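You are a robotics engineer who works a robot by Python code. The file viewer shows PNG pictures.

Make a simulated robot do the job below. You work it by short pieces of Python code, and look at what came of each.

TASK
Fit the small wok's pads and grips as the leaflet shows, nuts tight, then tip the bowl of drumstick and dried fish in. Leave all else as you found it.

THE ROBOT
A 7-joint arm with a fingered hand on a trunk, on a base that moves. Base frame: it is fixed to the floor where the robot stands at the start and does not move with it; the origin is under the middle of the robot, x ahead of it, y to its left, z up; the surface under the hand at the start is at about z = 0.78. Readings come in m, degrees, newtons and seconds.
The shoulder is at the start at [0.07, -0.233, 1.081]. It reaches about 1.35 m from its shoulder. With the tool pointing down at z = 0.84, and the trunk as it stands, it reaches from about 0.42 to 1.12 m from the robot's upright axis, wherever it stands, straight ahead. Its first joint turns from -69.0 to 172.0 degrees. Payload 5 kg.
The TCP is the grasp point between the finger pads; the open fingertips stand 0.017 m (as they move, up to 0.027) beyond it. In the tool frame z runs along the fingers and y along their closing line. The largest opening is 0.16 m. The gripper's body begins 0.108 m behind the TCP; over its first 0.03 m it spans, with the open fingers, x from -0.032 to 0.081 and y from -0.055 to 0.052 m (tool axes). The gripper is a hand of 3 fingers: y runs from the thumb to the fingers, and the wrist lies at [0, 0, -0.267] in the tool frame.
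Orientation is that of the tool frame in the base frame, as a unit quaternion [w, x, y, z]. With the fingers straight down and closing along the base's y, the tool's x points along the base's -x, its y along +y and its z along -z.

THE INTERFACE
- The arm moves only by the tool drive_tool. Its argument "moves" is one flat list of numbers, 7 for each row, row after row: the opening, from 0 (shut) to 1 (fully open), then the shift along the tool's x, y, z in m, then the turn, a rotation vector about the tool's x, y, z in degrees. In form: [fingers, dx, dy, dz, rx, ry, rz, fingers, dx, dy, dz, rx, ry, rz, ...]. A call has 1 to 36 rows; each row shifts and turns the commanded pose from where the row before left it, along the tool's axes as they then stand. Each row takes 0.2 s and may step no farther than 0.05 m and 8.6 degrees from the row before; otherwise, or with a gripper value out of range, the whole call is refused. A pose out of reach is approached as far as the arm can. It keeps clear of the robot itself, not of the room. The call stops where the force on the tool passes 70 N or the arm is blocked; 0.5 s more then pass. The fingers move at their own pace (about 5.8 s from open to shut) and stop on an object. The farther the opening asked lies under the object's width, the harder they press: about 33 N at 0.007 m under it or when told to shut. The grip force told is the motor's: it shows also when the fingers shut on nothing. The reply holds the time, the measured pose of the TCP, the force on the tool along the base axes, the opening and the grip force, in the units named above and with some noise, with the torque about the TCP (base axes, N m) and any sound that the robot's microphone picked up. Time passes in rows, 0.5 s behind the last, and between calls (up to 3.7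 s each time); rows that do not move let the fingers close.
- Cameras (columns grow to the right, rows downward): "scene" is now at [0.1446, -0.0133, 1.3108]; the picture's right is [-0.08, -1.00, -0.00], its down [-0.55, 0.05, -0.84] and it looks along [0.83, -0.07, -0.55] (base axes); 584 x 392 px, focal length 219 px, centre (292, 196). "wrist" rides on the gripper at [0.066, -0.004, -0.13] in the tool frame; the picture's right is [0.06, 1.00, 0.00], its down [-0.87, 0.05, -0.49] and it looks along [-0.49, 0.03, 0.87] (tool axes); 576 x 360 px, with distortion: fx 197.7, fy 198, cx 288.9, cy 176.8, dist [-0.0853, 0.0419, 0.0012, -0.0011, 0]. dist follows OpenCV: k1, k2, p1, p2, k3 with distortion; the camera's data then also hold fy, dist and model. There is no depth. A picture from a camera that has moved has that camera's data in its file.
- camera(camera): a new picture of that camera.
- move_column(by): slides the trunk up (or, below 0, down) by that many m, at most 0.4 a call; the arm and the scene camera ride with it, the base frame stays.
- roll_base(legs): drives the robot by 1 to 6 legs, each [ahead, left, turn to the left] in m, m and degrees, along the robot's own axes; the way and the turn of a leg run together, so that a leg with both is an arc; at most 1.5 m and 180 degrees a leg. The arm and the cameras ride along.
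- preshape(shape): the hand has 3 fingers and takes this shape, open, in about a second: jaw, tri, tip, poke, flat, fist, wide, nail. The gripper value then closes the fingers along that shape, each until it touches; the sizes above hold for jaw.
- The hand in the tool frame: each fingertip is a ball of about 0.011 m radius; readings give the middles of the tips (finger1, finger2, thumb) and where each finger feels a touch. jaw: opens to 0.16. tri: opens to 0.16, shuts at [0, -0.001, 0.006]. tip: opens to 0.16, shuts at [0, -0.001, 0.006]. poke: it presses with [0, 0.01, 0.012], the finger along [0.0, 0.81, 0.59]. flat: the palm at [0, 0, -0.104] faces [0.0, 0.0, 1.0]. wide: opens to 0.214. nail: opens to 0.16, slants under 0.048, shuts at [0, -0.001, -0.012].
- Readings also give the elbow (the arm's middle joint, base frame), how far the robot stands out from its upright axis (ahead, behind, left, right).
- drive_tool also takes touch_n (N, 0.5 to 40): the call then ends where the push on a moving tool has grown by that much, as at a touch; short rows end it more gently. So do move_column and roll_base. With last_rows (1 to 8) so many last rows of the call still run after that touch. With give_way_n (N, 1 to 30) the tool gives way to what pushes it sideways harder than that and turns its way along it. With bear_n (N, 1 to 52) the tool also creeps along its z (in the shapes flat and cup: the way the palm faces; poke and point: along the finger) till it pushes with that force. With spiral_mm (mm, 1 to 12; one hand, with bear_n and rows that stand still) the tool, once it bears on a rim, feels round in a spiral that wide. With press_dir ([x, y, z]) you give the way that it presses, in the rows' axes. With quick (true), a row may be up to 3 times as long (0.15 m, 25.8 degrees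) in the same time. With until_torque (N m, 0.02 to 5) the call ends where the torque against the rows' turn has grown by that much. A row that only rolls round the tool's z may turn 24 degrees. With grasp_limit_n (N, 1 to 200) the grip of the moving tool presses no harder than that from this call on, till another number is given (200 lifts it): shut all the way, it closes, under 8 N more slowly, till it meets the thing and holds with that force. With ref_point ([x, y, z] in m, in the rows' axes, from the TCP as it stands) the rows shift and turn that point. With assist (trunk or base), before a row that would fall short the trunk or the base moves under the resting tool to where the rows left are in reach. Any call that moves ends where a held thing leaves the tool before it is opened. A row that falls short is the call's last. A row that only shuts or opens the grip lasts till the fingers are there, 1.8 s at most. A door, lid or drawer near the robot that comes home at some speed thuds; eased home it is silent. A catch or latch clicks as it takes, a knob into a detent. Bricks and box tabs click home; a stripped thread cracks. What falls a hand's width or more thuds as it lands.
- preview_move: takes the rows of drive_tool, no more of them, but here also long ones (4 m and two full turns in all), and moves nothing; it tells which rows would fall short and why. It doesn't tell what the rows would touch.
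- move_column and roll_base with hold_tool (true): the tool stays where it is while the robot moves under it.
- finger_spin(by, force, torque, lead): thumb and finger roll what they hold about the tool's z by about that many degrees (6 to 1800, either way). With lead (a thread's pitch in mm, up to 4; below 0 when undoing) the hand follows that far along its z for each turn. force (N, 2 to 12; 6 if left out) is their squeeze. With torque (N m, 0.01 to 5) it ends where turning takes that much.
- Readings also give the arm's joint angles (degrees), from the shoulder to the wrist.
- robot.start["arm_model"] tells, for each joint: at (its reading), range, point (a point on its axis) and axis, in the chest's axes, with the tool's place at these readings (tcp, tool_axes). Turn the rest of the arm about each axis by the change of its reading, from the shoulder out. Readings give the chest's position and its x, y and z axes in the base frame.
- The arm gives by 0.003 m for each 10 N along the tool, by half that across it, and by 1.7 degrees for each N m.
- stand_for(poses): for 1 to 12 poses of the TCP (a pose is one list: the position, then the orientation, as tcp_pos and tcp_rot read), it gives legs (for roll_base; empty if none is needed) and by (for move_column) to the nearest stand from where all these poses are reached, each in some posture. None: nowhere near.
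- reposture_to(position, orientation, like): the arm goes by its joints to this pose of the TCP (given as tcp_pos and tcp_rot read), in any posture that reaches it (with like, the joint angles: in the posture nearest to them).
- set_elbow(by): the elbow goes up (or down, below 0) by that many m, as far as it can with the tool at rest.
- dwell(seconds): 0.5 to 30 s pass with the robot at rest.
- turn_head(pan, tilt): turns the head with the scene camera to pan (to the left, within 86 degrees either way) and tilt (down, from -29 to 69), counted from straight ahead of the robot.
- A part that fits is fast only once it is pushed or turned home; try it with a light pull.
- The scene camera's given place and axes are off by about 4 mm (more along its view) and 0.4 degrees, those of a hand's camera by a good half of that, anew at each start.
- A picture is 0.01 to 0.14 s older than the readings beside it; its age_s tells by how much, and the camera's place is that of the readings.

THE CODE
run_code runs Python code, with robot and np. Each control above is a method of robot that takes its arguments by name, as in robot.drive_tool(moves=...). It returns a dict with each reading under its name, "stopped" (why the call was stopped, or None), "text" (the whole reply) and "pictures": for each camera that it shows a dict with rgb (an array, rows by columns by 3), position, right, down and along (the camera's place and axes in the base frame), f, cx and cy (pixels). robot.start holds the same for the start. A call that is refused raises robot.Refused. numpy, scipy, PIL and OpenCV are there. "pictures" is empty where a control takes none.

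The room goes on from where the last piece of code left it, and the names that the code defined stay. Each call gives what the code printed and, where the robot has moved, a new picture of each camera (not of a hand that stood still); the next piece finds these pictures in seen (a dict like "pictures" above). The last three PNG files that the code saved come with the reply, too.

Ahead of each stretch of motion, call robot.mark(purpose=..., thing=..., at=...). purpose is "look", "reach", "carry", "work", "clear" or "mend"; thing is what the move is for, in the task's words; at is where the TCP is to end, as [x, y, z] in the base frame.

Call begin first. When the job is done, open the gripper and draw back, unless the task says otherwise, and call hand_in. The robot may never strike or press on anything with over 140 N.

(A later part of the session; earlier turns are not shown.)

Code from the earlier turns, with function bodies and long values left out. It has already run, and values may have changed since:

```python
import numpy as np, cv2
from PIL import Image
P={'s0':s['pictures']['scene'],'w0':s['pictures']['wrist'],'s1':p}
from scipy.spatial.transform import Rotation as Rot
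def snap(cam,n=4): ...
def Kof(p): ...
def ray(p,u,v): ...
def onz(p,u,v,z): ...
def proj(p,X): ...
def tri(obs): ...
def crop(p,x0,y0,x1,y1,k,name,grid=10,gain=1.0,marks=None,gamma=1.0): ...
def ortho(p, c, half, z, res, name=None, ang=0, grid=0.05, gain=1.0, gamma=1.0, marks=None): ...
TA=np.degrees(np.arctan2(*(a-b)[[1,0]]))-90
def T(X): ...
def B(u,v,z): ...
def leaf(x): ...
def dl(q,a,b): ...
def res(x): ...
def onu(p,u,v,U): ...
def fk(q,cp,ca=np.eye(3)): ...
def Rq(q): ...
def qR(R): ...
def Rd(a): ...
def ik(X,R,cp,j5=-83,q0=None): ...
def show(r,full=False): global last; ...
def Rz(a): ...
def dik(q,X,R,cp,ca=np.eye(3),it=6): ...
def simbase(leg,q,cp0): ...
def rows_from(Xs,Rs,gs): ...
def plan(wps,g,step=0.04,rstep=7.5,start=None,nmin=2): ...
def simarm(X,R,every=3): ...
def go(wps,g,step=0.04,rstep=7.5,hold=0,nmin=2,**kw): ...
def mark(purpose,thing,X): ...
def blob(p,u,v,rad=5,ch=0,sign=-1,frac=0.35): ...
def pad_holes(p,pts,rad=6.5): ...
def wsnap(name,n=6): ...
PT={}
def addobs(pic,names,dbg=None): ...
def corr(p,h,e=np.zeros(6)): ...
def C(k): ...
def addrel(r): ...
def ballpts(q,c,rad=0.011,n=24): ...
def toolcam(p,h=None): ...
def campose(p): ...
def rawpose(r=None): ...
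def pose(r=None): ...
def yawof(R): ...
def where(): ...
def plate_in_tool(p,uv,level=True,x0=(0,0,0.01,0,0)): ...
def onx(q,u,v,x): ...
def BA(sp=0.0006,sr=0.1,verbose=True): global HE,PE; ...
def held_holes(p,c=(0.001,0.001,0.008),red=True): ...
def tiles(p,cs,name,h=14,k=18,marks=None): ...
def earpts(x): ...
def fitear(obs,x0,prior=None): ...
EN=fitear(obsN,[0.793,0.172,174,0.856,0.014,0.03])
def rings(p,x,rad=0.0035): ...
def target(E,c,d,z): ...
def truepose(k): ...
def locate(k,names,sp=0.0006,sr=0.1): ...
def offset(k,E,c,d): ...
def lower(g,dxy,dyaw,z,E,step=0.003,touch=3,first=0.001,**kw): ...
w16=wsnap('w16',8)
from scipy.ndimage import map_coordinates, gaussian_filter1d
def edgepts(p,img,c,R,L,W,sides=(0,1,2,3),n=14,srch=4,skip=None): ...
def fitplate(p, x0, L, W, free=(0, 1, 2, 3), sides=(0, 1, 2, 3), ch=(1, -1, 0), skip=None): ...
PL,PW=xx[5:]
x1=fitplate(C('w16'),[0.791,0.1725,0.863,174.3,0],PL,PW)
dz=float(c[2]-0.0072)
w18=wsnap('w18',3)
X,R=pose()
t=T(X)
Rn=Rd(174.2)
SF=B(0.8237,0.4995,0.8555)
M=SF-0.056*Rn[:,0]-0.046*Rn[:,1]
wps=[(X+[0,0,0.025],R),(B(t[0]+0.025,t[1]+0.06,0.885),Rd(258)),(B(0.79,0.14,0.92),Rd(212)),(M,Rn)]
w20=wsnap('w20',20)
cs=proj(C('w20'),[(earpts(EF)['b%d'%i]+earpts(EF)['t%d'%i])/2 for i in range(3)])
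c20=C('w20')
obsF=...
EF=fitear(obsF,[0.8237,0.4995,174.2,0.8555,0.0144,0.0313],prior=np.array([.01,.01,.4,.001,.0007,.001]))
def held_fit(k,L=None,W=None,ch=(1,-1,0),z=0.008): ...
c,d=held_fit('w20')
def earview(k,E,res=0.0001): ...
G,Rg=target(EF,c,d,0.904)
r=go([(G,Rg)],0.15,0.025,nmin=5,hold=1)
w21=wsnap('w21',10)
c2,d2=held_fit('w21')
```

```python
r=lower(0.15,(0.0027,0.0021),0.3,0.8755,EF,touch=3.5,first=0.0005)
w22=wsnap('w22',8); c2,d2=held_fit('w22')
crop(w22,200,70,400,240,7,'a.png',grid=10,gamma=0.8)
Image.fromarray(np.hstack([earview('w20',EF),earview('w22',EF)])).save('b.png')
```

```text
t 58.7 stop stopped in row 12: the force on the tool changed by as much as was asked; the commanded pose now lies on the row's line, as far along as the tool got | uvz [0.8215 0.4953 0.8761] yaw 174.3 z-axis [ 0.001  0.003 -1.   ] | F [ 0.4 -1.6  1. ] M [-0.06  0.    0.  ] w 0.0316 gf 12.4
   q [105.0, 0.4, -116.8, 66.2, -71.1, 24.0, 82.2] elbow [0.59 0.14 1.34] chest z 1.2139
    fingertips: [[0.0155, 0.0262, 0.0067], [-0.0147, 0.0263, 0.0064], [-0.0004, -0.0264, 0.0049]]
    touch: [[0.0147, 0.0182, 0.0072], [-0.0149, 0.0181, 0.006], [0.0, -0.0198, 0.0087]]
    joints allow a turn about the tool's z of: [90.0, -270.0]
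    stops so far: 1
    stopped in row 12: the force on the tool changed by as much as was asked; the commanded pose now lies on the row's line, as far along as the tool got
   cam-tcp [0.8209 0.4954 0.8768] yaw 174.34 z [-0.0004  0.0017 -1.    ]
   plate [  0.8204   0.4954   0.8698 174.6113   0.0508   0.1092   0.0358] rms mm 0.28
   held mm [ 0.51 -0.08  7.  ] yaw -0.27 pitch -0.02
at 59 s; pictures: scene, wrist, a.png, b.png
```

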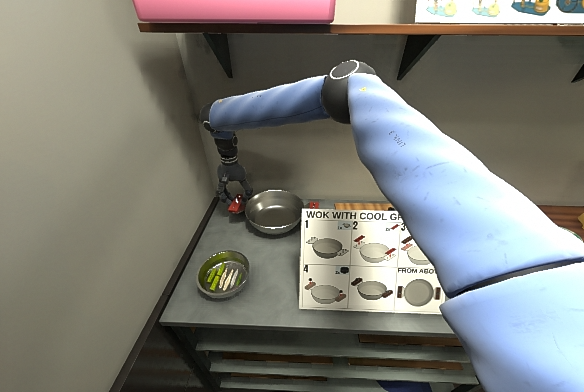

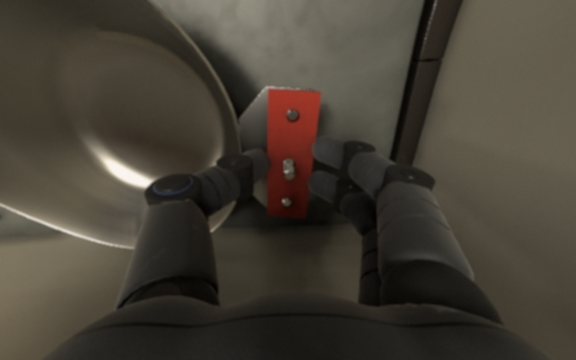

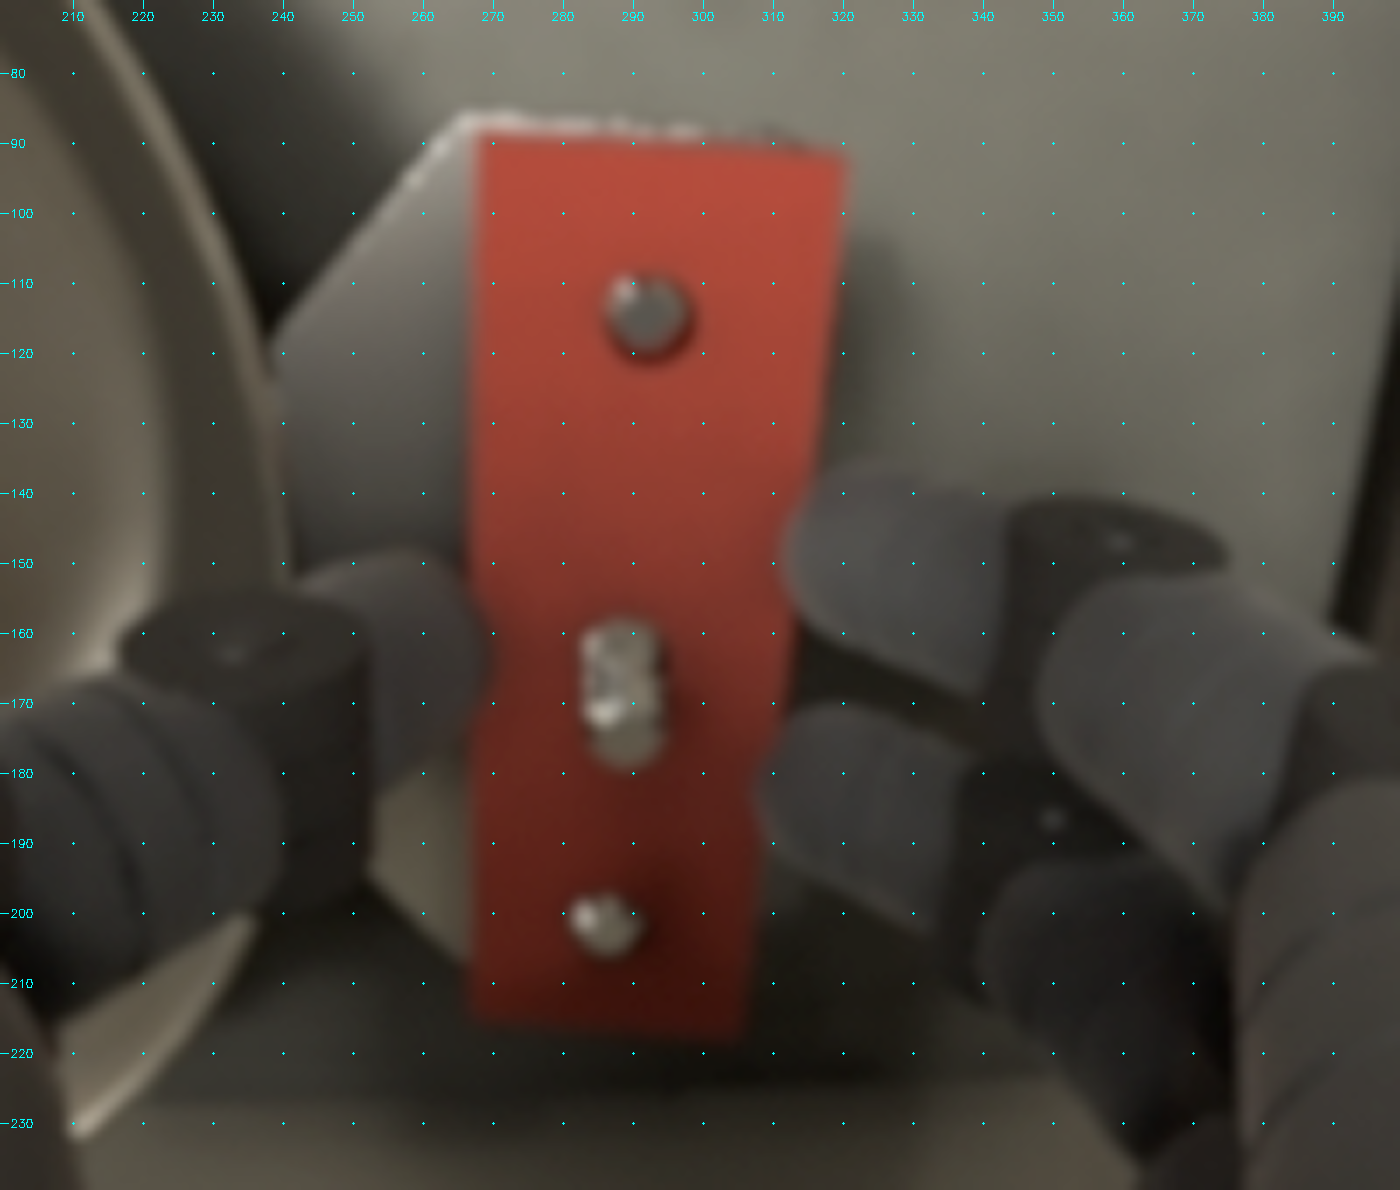

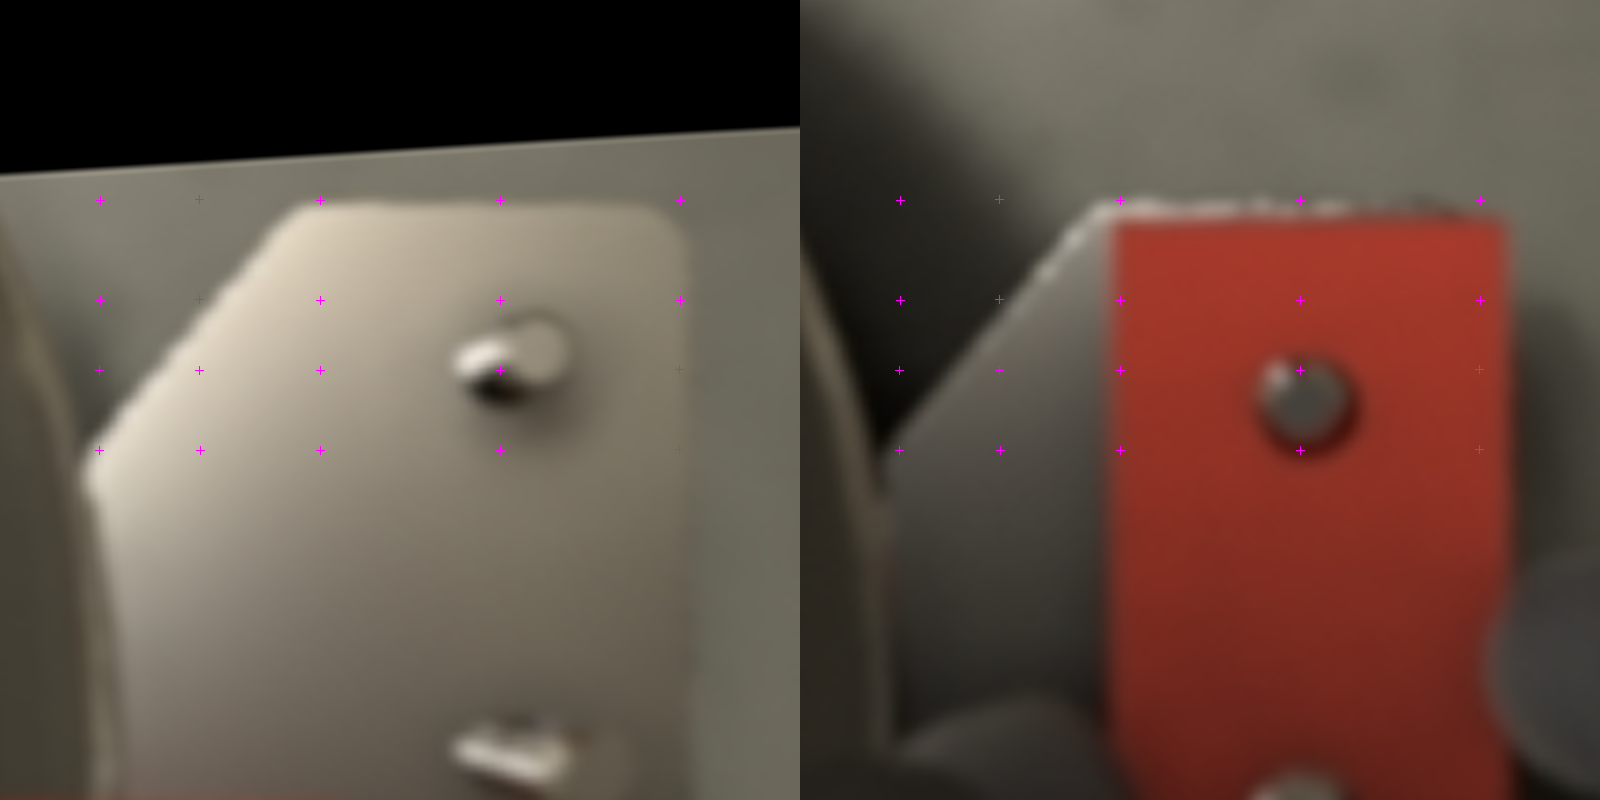

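```python
X,R=pose(); U=X.copy();U[2]=0.913
mark('clear','second pad',U)
r=robot.drive_tool(moves=[0.30,0,0,-0.0005,0,0,0]*2+[0.30,0,0,-0.005,0,0,0, 0.30,0,0,-0.012,0,0,0, 0.30,0,0,-0.013,0,0,0,0.30,0,0,-0.006,0,0,0]); show(r); where()
w23=wsnap('w23',8)
x3=fitplate(C('w23'),[0.8204,0.495,0.862,174.4,0],PL,PW,free=(0,1,2,3,4))
crop(w23,200,60,400,230,7,'a.png',grid=10,gamma=0.8)
```

```text
t 61.2 stop None | uvz [0.8202 0.4973 0.9133] yaw 174.3 z-axis [ 0.001  0.004 -1.   ] | F [-1.4 -0.4  0. ] M [ 0.02 -0.02  0.02] w 0.0477 gf 0.1
   q [107.1, 0.8, -115.5, 66.6, -73.0, 25.3, 81.7] elbow [0.59 0.13 1.36] chest z 1.2139
    fingertips: [[0.0147, 0.0342, 0.0059], [-0.0151, 0.0347, 0.0068], [0.0, -0.0361, 0.005]]
    joints allow a turn about the tool's z of: [90.0, -270.0]
    stops so far: 1
   cam-tcp [0.8209 0.4961 0.9121] yaw 174.27 z [-0.0023  0.0041 -1.    ]
   plate [  0.8213   0.4947   0.8614 174.5198   0.7485   0.1092   0.0358] rms mm 0.13
at 61 s; pictures: scene, wrist, a.png
```

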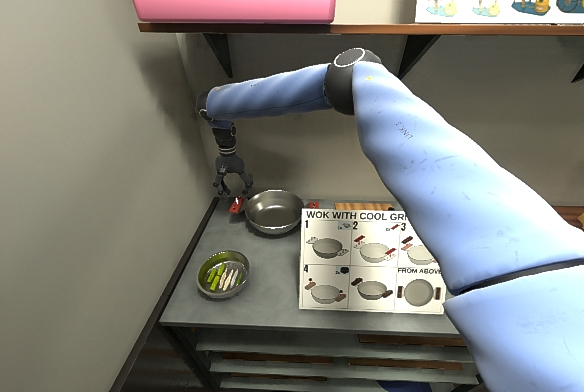

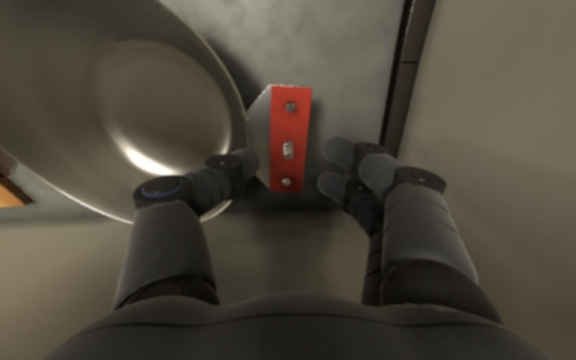

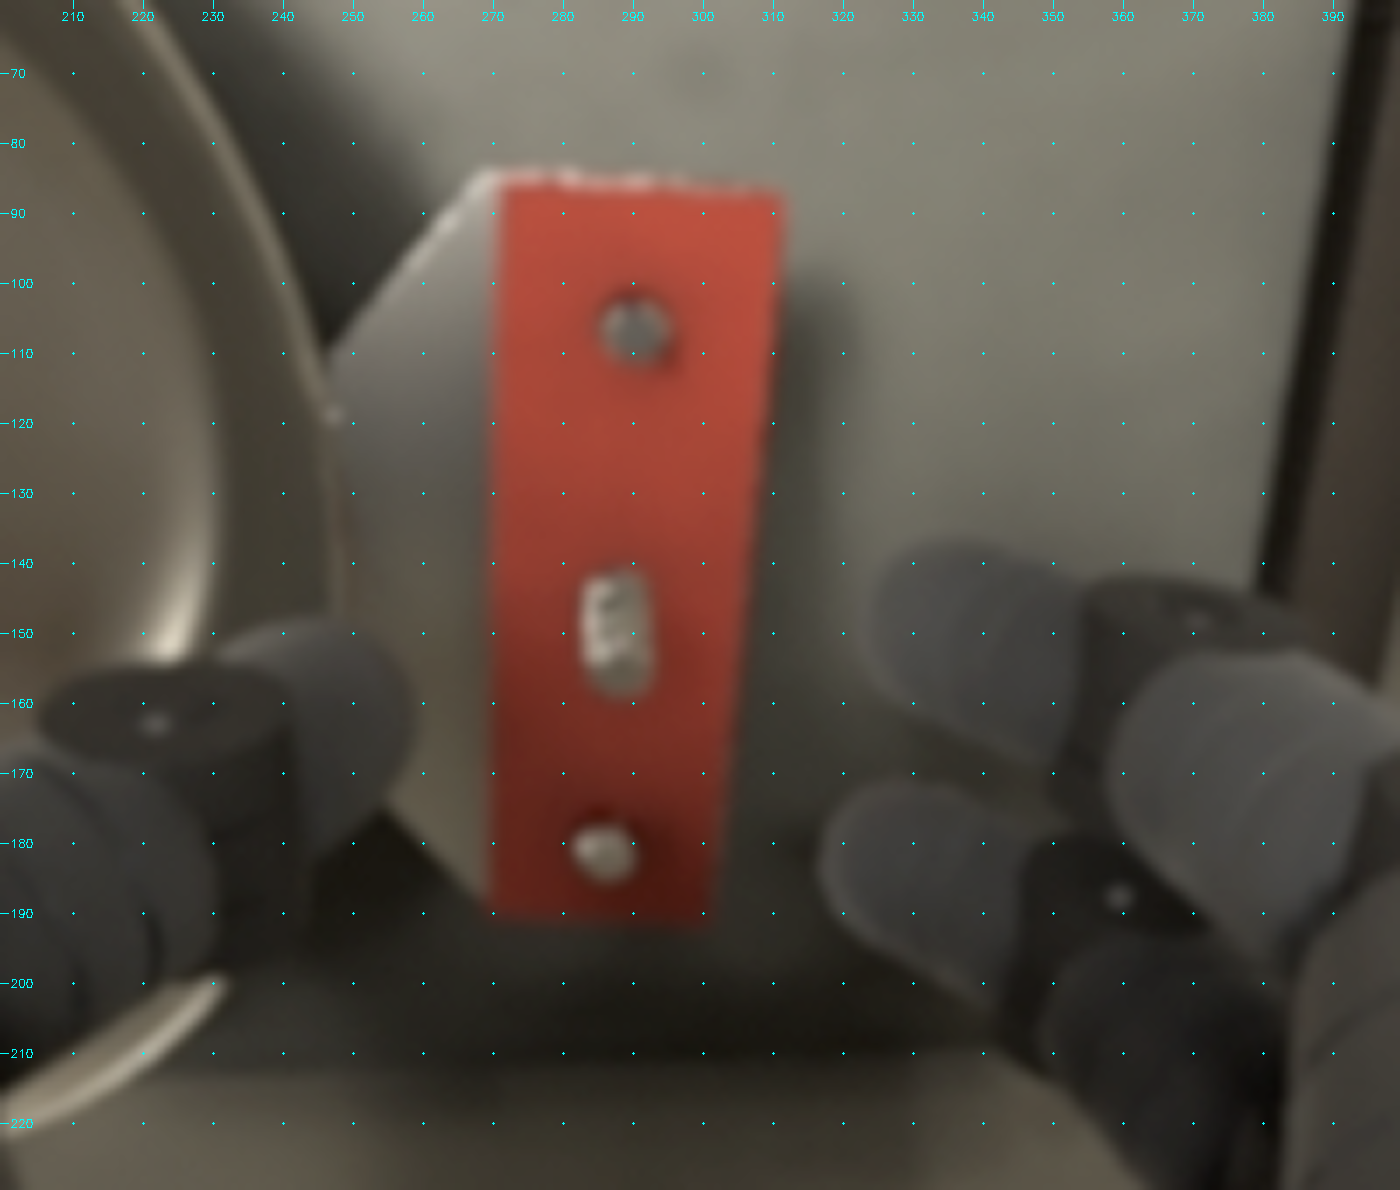

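```python
R=Rd(271.55); G=PT['gA1']+0.0012*R[:,1]; G[2]=0.829
mark('reach','first grip',[G[0],G[1],0.81])
r=go([(B(0.805,0.33,0.92),Rd(200)),(B(0.785,0.14,0.918),Rd(238)),(B(0.767,0.005,0.87),Rd(268)),(G,R)],0.28,0.04,8,hold=1); where()
w24=wsnap('w24'); c,d=plate_in_tool(w24,held_holes(w24,(0,-0.001,0.024),red=False))
crop(w24,200,70,400,240,6,'a.png',grid=10,gamma=0.8)
```

```text
t 65.5 stop None | uvz [ 0.7659 -0.0094  0.831 ] yaw 271.6 z-axis [ 0.006 -0.001 -1.   ] | F [ 0.1 -0.4  0.2] M [-0.01 -0.01  0.01] w 0.0454 gf 0.0
   q [112.1, 48.3, -125.7, 102.8, -68.4, 9.4, -29.5] elbow [ 0.5  -0.32  1.35] chest z 1.2132
    fingertips: [[0.0151, 0.0333, 0.0056], [-0.0149, 0.0329, 0.0065], [0.0002, -0.0348, 0.0049]]
    joints allow a turn about the tool's z of: [200.0, -140.0]
    stops so far: 1
   cam-tcp [ 0.7667 -0.0099  0.8301] yaw 271.48 z [ 0.0053 -0.0003 -1.    ]
   plate in tool mm [-1.2   0.95 24.88] yaw 0.03 pitch 0.02 res [-0.04 -0.    0.08  0.01 -0.05 -0.01 -0.  ]
at 66 s; pictures: scene, wrist, a.png
```

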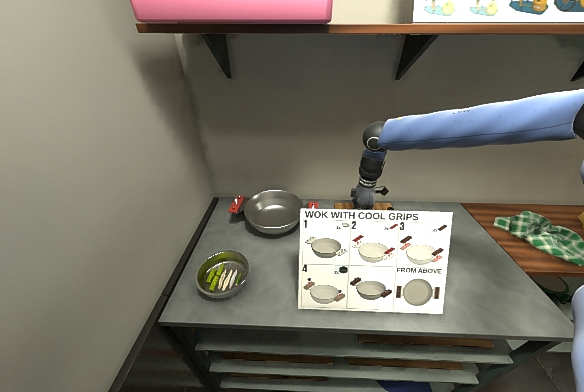

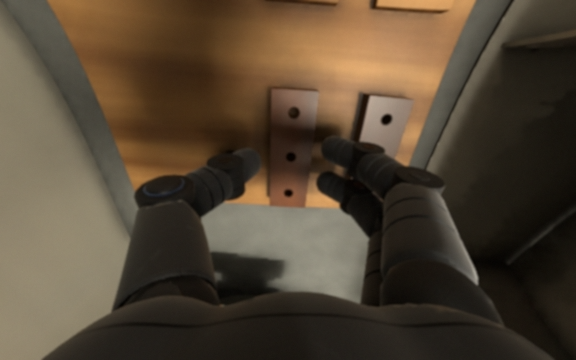

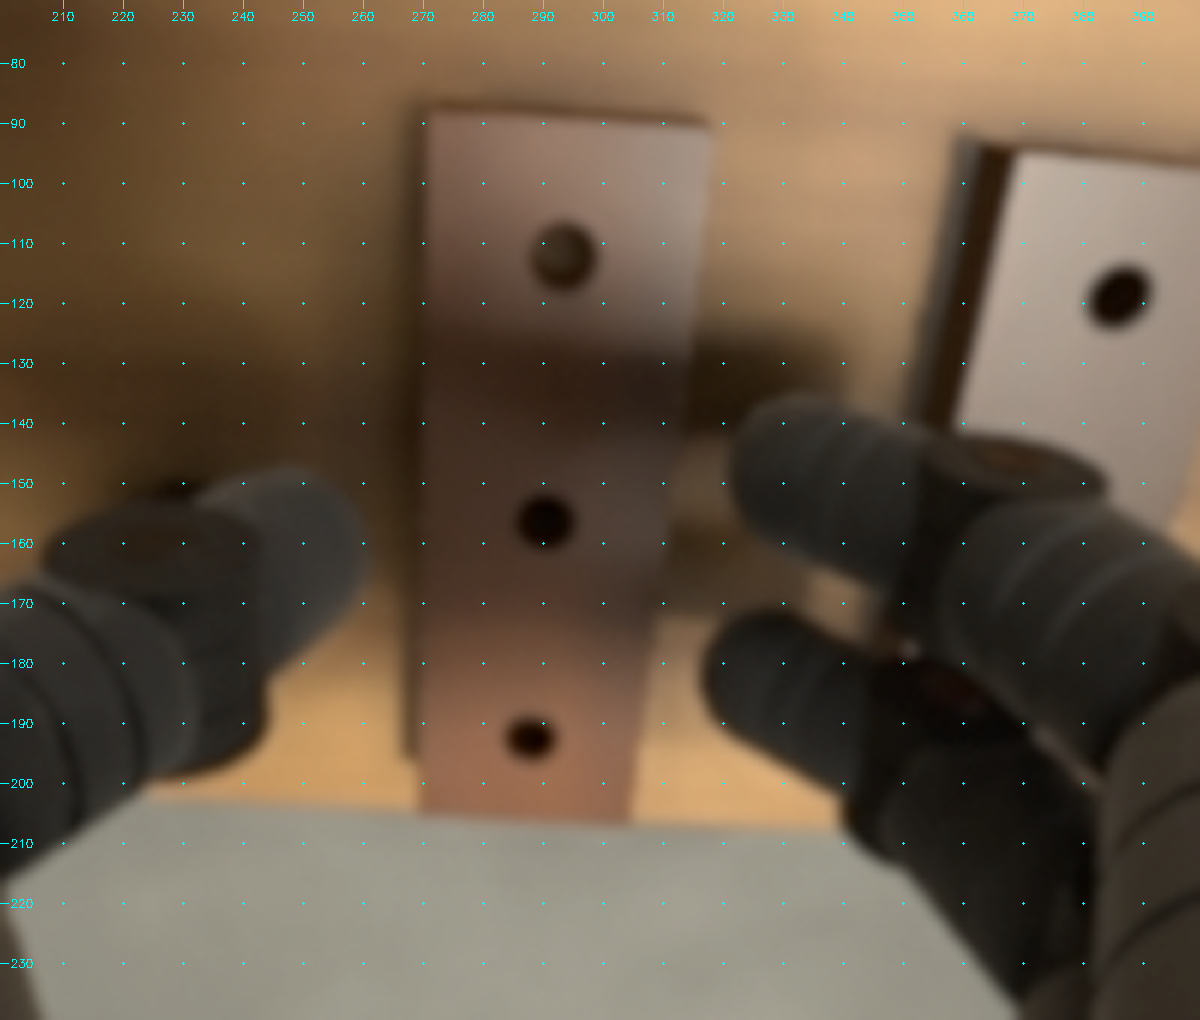

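```python
def pickgrip(c,k):
    dz=float(c[2]-0.0053); dx=float(c[0]); dy=float(c[1]+0.0006)
    r=robot.drive_tool(moves=[0.28,dx,dy,dz/5,0,0,0]+[0.28,0,0,dz/5,0,0,0]*4,touch_n=4); show(r); where()
    p=wsnap(k+'a',3); c,d=plate_in_tool(p,held_holes(p,(0,0,0.006),red=False))
    if c[2]<0.0068:
        r=robot.drive_tool(moves=[0.15,0,0,0,0,0,0]*2,grasp_limit_n=14); show(r); where()
        p=wsnap(k,6); c,d=plate_in_tool(p,held_holes(p,(0,0,0.006),red=False))
    return c,d
c,d=pickgrip(c,'w25')
```

```text
t 66.9 stop None | uvz [ 0.7649 -0.0091  0.8108] yaw 271.6 z-axis [ 0.007  0.001 -1.   ] | F [ 0.1  0.2 -0.1] M [-0.01  0.01  0.01] w 0.0454 gf 0.1
   q [110.5, 48.4, -125.8, 102.7, -67.3, 8.2, -29.5] elbow [ 0.5  -0.32  1.33] chest z 1.2132
    fingertips: [[0.0151, 0.0333, 0.0056], [-0.0149, 0.0329, 0.0065], [0.0002, -0.0348, 0.0049]]
    touch: [[0.0182, 0.0324, 0.0187], -, -]
    joints allow a turn about the tool's z of: [200.0, -140.0]
    stops so far: 1
   cam-tcp [ 0.7646 -0.0101  0.8103] yaw 271.48 z [ 0.0082 -0.0004 -1.    ]
   plate in tool mm [-0.27 -1.13  5.74] yaw -0.02 pitch 0.03 res [-0.03  0.01  0.06 -0.03 -0.03  0.02  0.  ]
t 68.1 stop None | uvz [ 0.7649 -0.0092  0.8107] yaw 271.6 z-axis [ 0.007  0.001 -1.   ] | F [-0.4 -0.3 -1.1] M [-0.02  0.04 -0.02] w 0.032 gf 14.4
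   q [110.5, 48.4, -125.8, 102.7, -67.2, 8.1, -29.5] elbow [ 0.5  -0.32  1.33] chest z 1.2132
    mean force: [-0.07, 0.08, 0.12]
    fingertips: [[0.015, 0.0272, 0.0064], [-0.0146, 0.0273, 0.0063], [0.0002, -0.0254, 0.0049]]
    touch: [[0.015, 0.0189, 0.0051], [-0.0145, 0.0191, 0.0052], [0.0002, -0.0174, 0.0053]]
    joints allow a turn about the tool's z of: [200.0, -140.0]
    stops so far: 1
   cam-tcp [ 0.7646 -0.0101  0.8102] yaw 271.48 z [ 0.009  -0.0003 -1.    ]
   plate in tool mm [-0.7   1.13  4.69] yaw -0.05 pitch 0.03 res [-0.06  0.02  0.13 -0.05 -0.07  0.03  0.01]
at 68 s; pictures: scene, wrist
```

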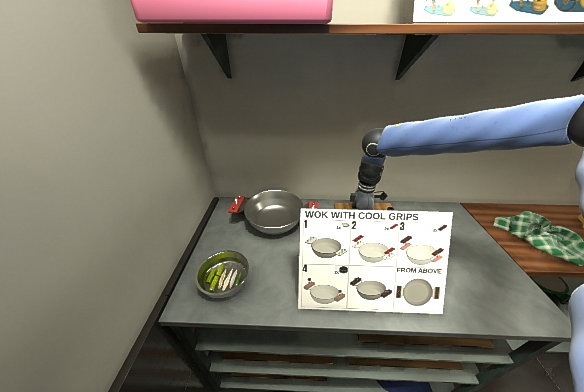

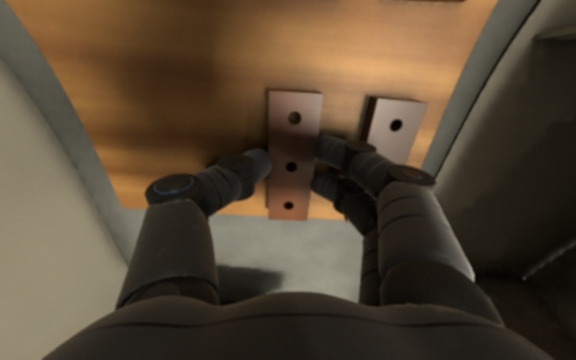

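```python
EN2=np.array([0.7905,0.1720,174.25,0.8613,0.009,0.026]); EF2=np.array([0.8213,0.4947,174.5,0.8613,0.009,0.026])
X,R=pose(); t=T(X)
def target2(E,c,d,z,R0):
    dd=T(R0@d); R=Rz(E[2]-np.degrees(np.arctan2(dd[1],dd[0]))%360)@R0; X=B(E[0],E[1],0)-R@c; X[2]=z; return X,R
G,Rg=target2(EN2,c,d,0.9105,R)
mark('carry','first grip',[G[0],G[1],0.88])
wps=[(X+[0,0,0.03],R),(B(t[0]+0.008,t[1]+0.04,0.90),Rz(-22)@R),(G+B(-0.003,-0.03,0.012),Rz(6)@Rg),(G,Rg)]
r=go(wps,0.15,0.035,7.5,hold=1); where()
w26=wsnap('w26',12); c2,d2=plate_in_tool(w26,held_holes(w26,c,red=False),level=False); e,ya=offset('w26',EN2,c,d)
def padview(k,E,res=0.00008):
    return ortho(C(k),B(*E[:2],0)+Rd(E[2])@[0.045,0,0],0.032,E[3],res,None,ang=TA+E[2],grid=0,gamma=0.8,marks=[B(*E[:2],0)+Rd(E[2])@[a,b,0] for a in (PL/2,PL/2-0.003,0.038) for b in (-PW/2,0,PW/2)])
Image.fromarray(np.hstack([padview('w16',np.r_[x1[0],x1[1],x1[3],x1[2]]),padview('w26',EN2)])).save('a.png')
crop(w26,200,70,400,240,6,'b.png',grid=10,gamma=0.8)
```

```text
t 72.6 stop None | uvz [0.7898 0.1741 0.9098] yaw 174.5 z-axis [-0.003 -0.011 -1.   ] | F [-0.5 -0.8 -1. ] M [-0.04  0.   -0.02] w 0.032 gf 14.0
   q [111.6, 32.3, -116.9, 96.2, -73.9, 16.0, 77.4] elbow [ 0.57 -0.18  1.38] chest z 1.2124
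    fingertips: [[0.015, 0.0272, 0.0064], [-0.0146, 0.0273, 0.0063], [0.0002, -0.0254, 0.0049]]
    touch: [[0.0147, 0.0195, 0.0068], [-0.0151, 0.0189, 0.0062], [0.0006, -0.017, 0.0048]]
    joints allow a turn about the tool's z of: [90.0, -260.0]
    stops so far: 1
   cam-tcp [0.7893 0.1712 0.909 ] yaw 174.45 z [-0.0017 -0.0128 -0.9999]
   plate in tool mm [-0.87  0.84  5.34] yaw -0.31 pitch 0.50 res [-0.02 -0.    0.04  0.   -0.02 -0.   -0.  ]
   stud foot from held middle, mm [-0.45 -0.14 43.02] yaw to add -0.25
at 73 s; pictures: scene, wrist, a.png, b.png
```

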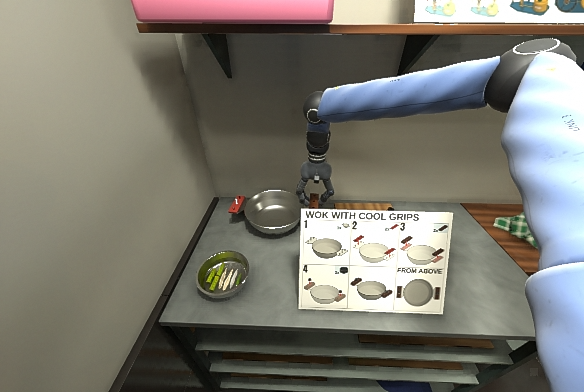

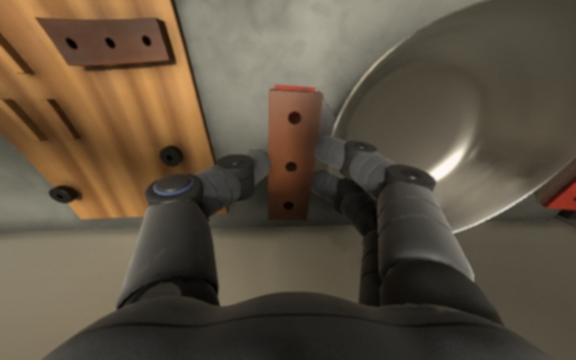

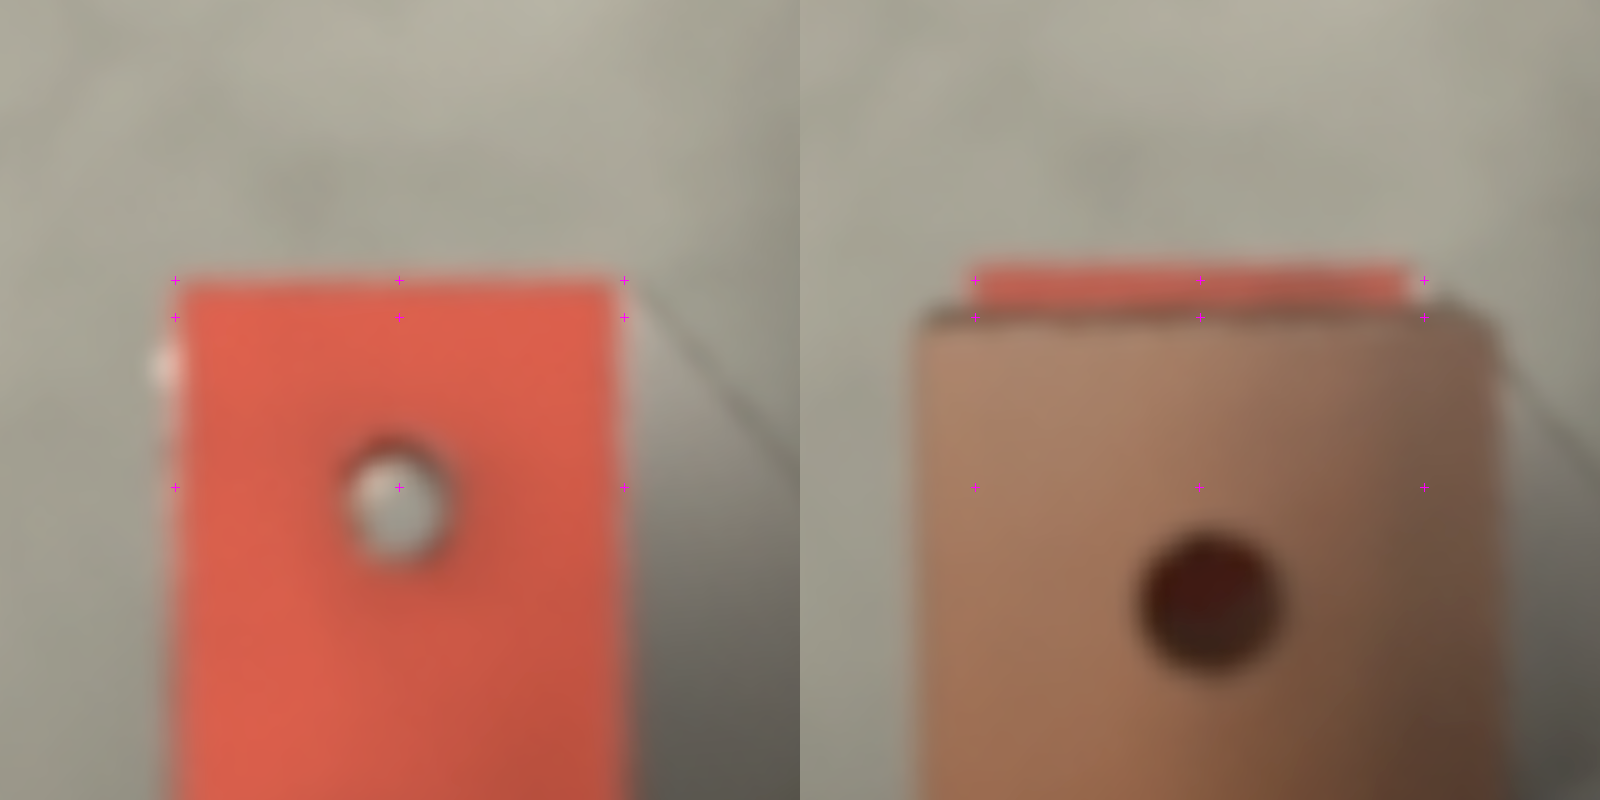

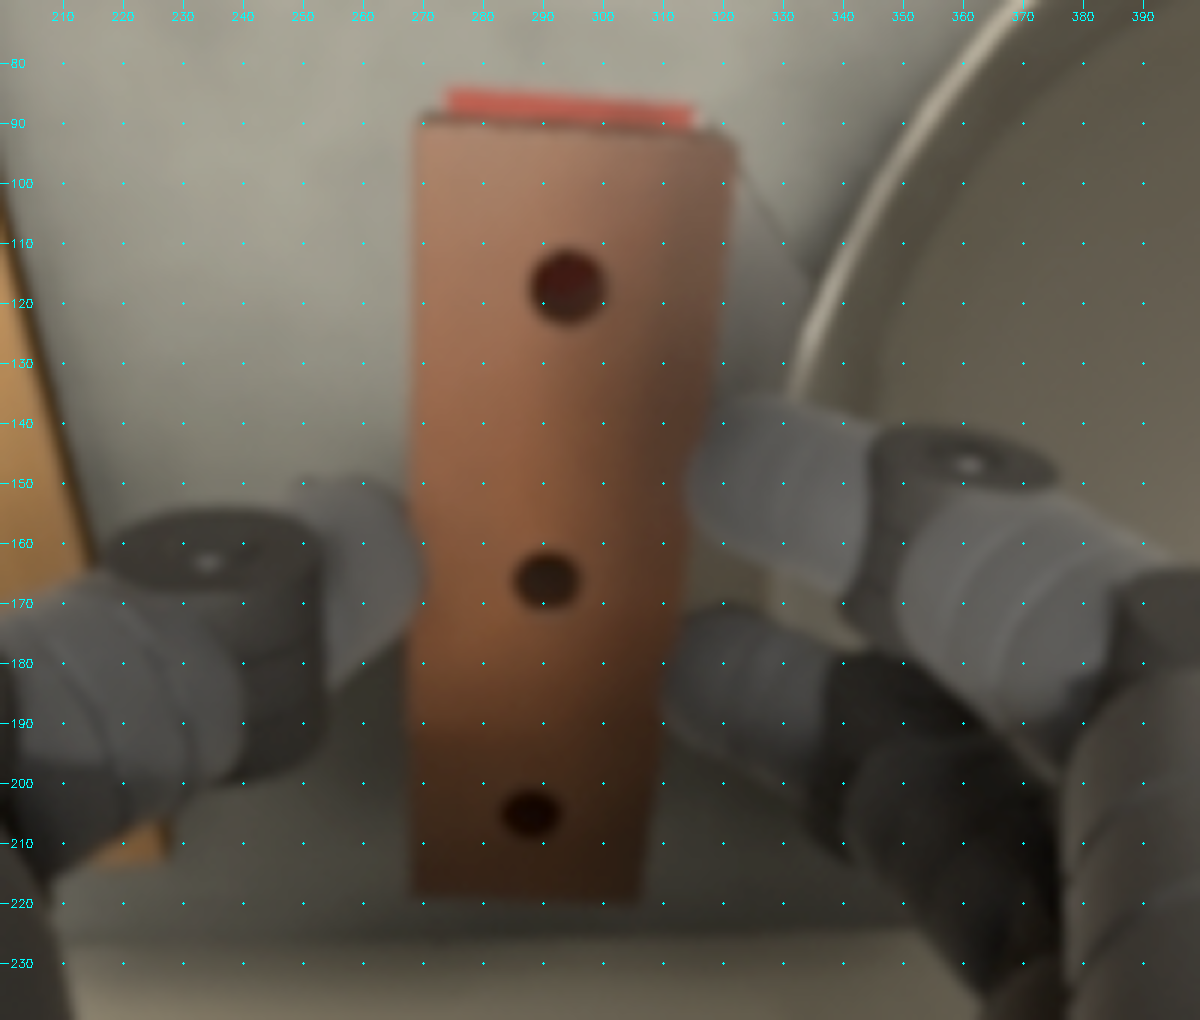

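```python
r=lower(0.15,(0.0011,-0.0011),-0.4,0.878,EN2,touch=3.5,first=0.0003)
w27=wsnap('w27',8)
crop(w27,200,70,400,240,7,'a.png',grid=10,gamma=0.8)
```

```text
t 74.1 stop stopped in row 5: the force on the tool changed by as much as was asked; the commanded pose now lies on the row's line, as far along as the tool got | uvz [0.7878 0.1725 0.9087] yaw 174.1 z-axis [-0.003 -0.009 -1.   ] | F [-0.5  0.4 -0.2] M [-0.01 -0.01 -0.01] w 0.032 gf 14.5
   q [112.0, 32.3, -117.6, 96.5, -73.3, 16.2, 78.1] elbow [ 0.57 -0.17  1.38] chest z 1.2122
    fingertips: [[0.015, 0.0272, 0.0064], [-0.0146, 0.0273, 0.0063], [0.0002, -0.0254, 0.0049]]
    touch: [[0.0147, 0.0192, 0.0057], [-0.0153, 0.0191, 0.0059], [0.0001, -0.0164, 0.005]]
    joints allow a turn about the tool's z of: [90.0, -260.0]
    stops so far: 1
    stopped in row 5: the force on the tool changed by as much as was asked; the commanded pose now lies on the row's line, as far along as the tool got
   cam-tcp [0.7884 0.172  0.9097] yaw 174.09 z [-0.004  -0.012  -0.9999]
at 74 s; pictures: scene, wrist, a.png
```

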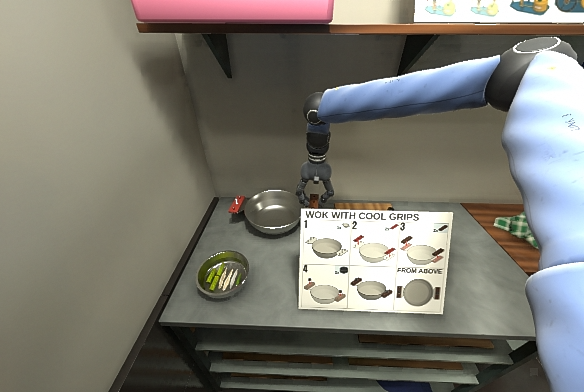

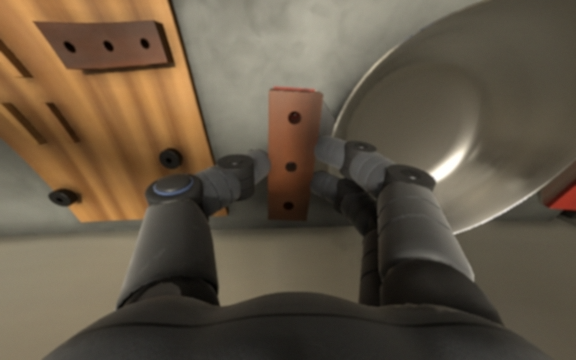

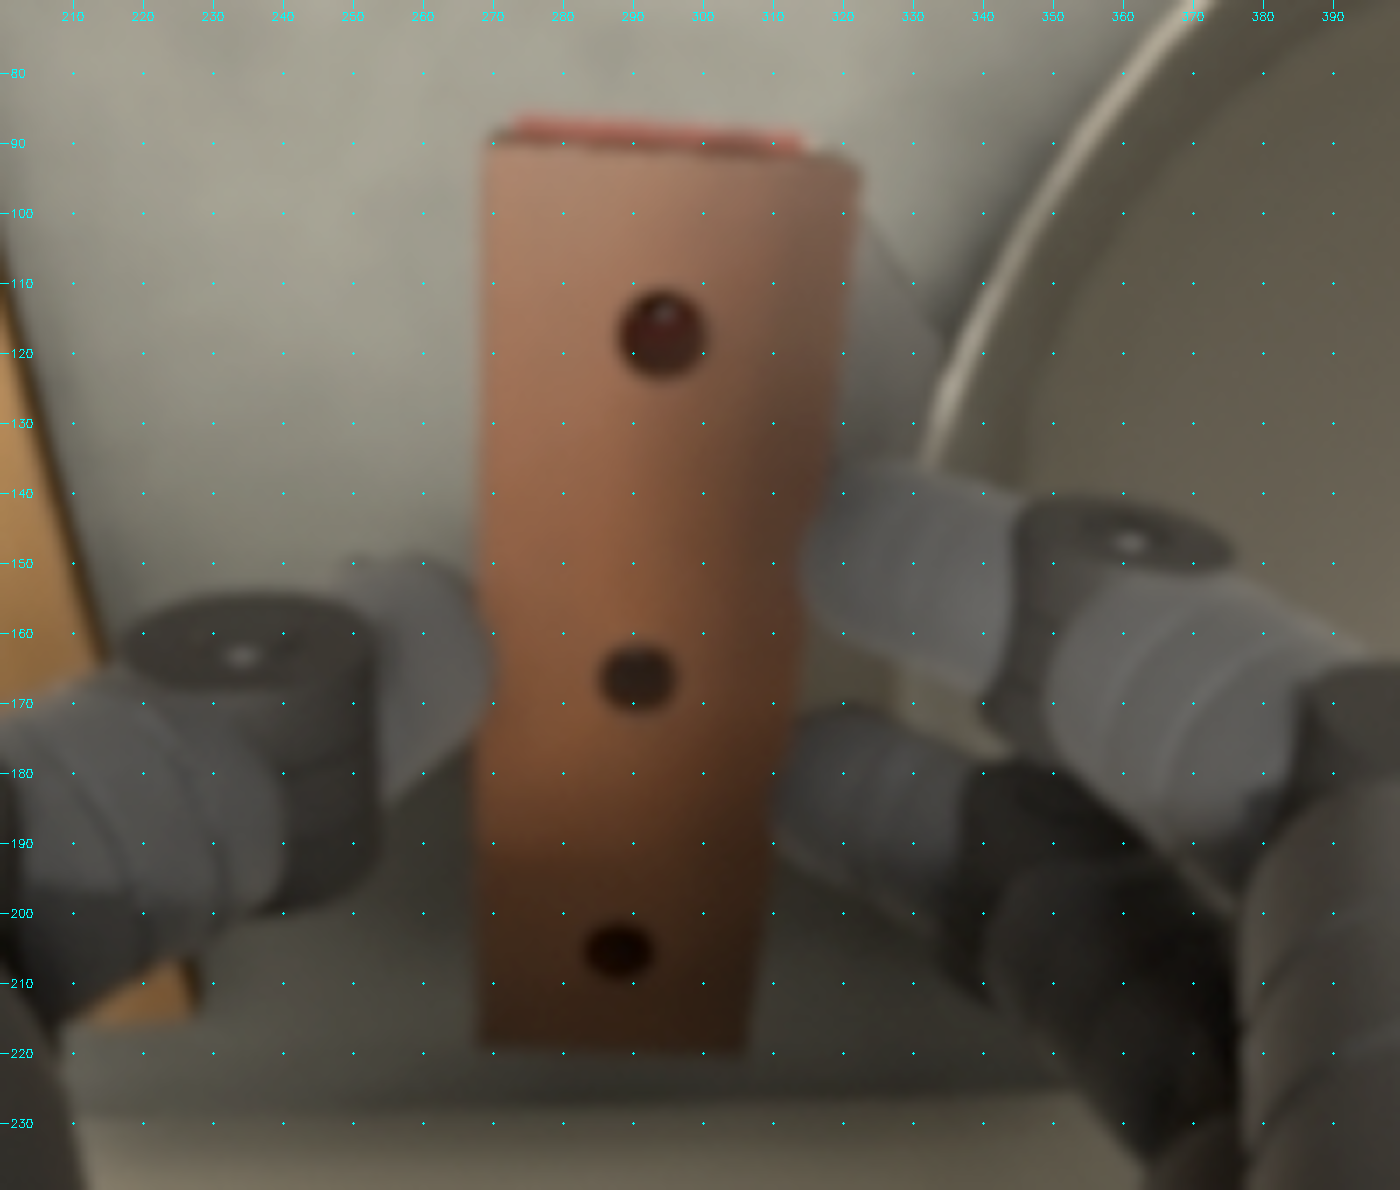

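```python
def padend(k,E,depth=0.0011):
    p=C(k);img=p['rgb'].astype(float)@np.array([1,-1,0.]);c0=B(E[0],E[1],E[3]);R=Rd(E[2])
    def samp(xs,ys):
        Xg,Yg=np.meshgrid(xs,ys,indexing='ij');uv=proj(p,(c0+Xg[...,None]*R[:,0]+Yg[...,None]*R[:,1]).reshape(-1,3));return map_coordinates(img,[uv[:,1],uv[:,0]],order=3).reshape(Xg.shape)
    xs=np.arange(PL/2-0.006,PL/2+0.006,0.00005);pr=samp(xs,np.linspace(-0.013,0.013,20)).mean(1);xe=xs[gaussian_filter1d(pr,6,order=1).argmin()]
    ys=np.arange(-0.026,0.026,0.00005);pr=samp(np.array([xe-depth+0.0003,xe-depth]),ys).mean(0);g=gaussian_filter1d(pr,8,order=1);yl,yr=ys[g.argmax()],ys[g.argmin()]
    print('   pad end dx %.2f dy %.2f width %.2f'%((xe-PL/2)*1e3,(yl+yr)*500,(yr-yl)*1e3));return np.array([xe-PL/2,(yl+yr)/2])
padend('w16',np.r_[x1[0],x1[1],x1[3],x1[2]])
for k in ('w26','w27'):
    c2,d2=plate_in_tool(P[k],held_holes(P[k],c,red=False),level=False); e,ya=offset(k,EN2,c2,d2); pe=padend(k,EN2); print(k,(e[:2]+pe)*1e3)
Image.fromarray(np.hstack([padview('w26',EN2),padview('w27',EN2)])).save('a.png')
E16=np.r_[x1[0],x1[1],x1[3],x1[2],0.010,0.028]
tiles(w16,proj(C('w16'),[earpts(E16)['t%d'%i] for i in range(3)]),'b.png',h=14,marks=rings(C('w16'),E16,0.004))
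```

```text
pad end dx -0.05 dy -0.05 width 35.50
   plate in tool mm [-0.87  0.84  5.34] yaw -0.31 pitch 0.50 res [-0.02 -0.    0.04  0.   -0.02 -0.   -0.  ]
   stud foot from held middle, mm [-0.28  0.15 42.38] yaw to add -0.52
   pad end dx 1.15 dy -0.72 width 35.25
w26 [ 0.8738 -0.5711]
   plate in tool mm [-0.62  0.79  4.63] yaw -0.30 pitch 0.39 res [-0.03 -0.    0.07  0.   -0.04 -0.   -0.  ]
   stud foot from held middle, mm [-1.51 -0.49 43.74] yaw to add -0.15
   pad end dx 1.05 dy -0.37 width 35.65
w27 [-0.4596 -0.8602]
at 74 s; pictures: a.png, b.png
```

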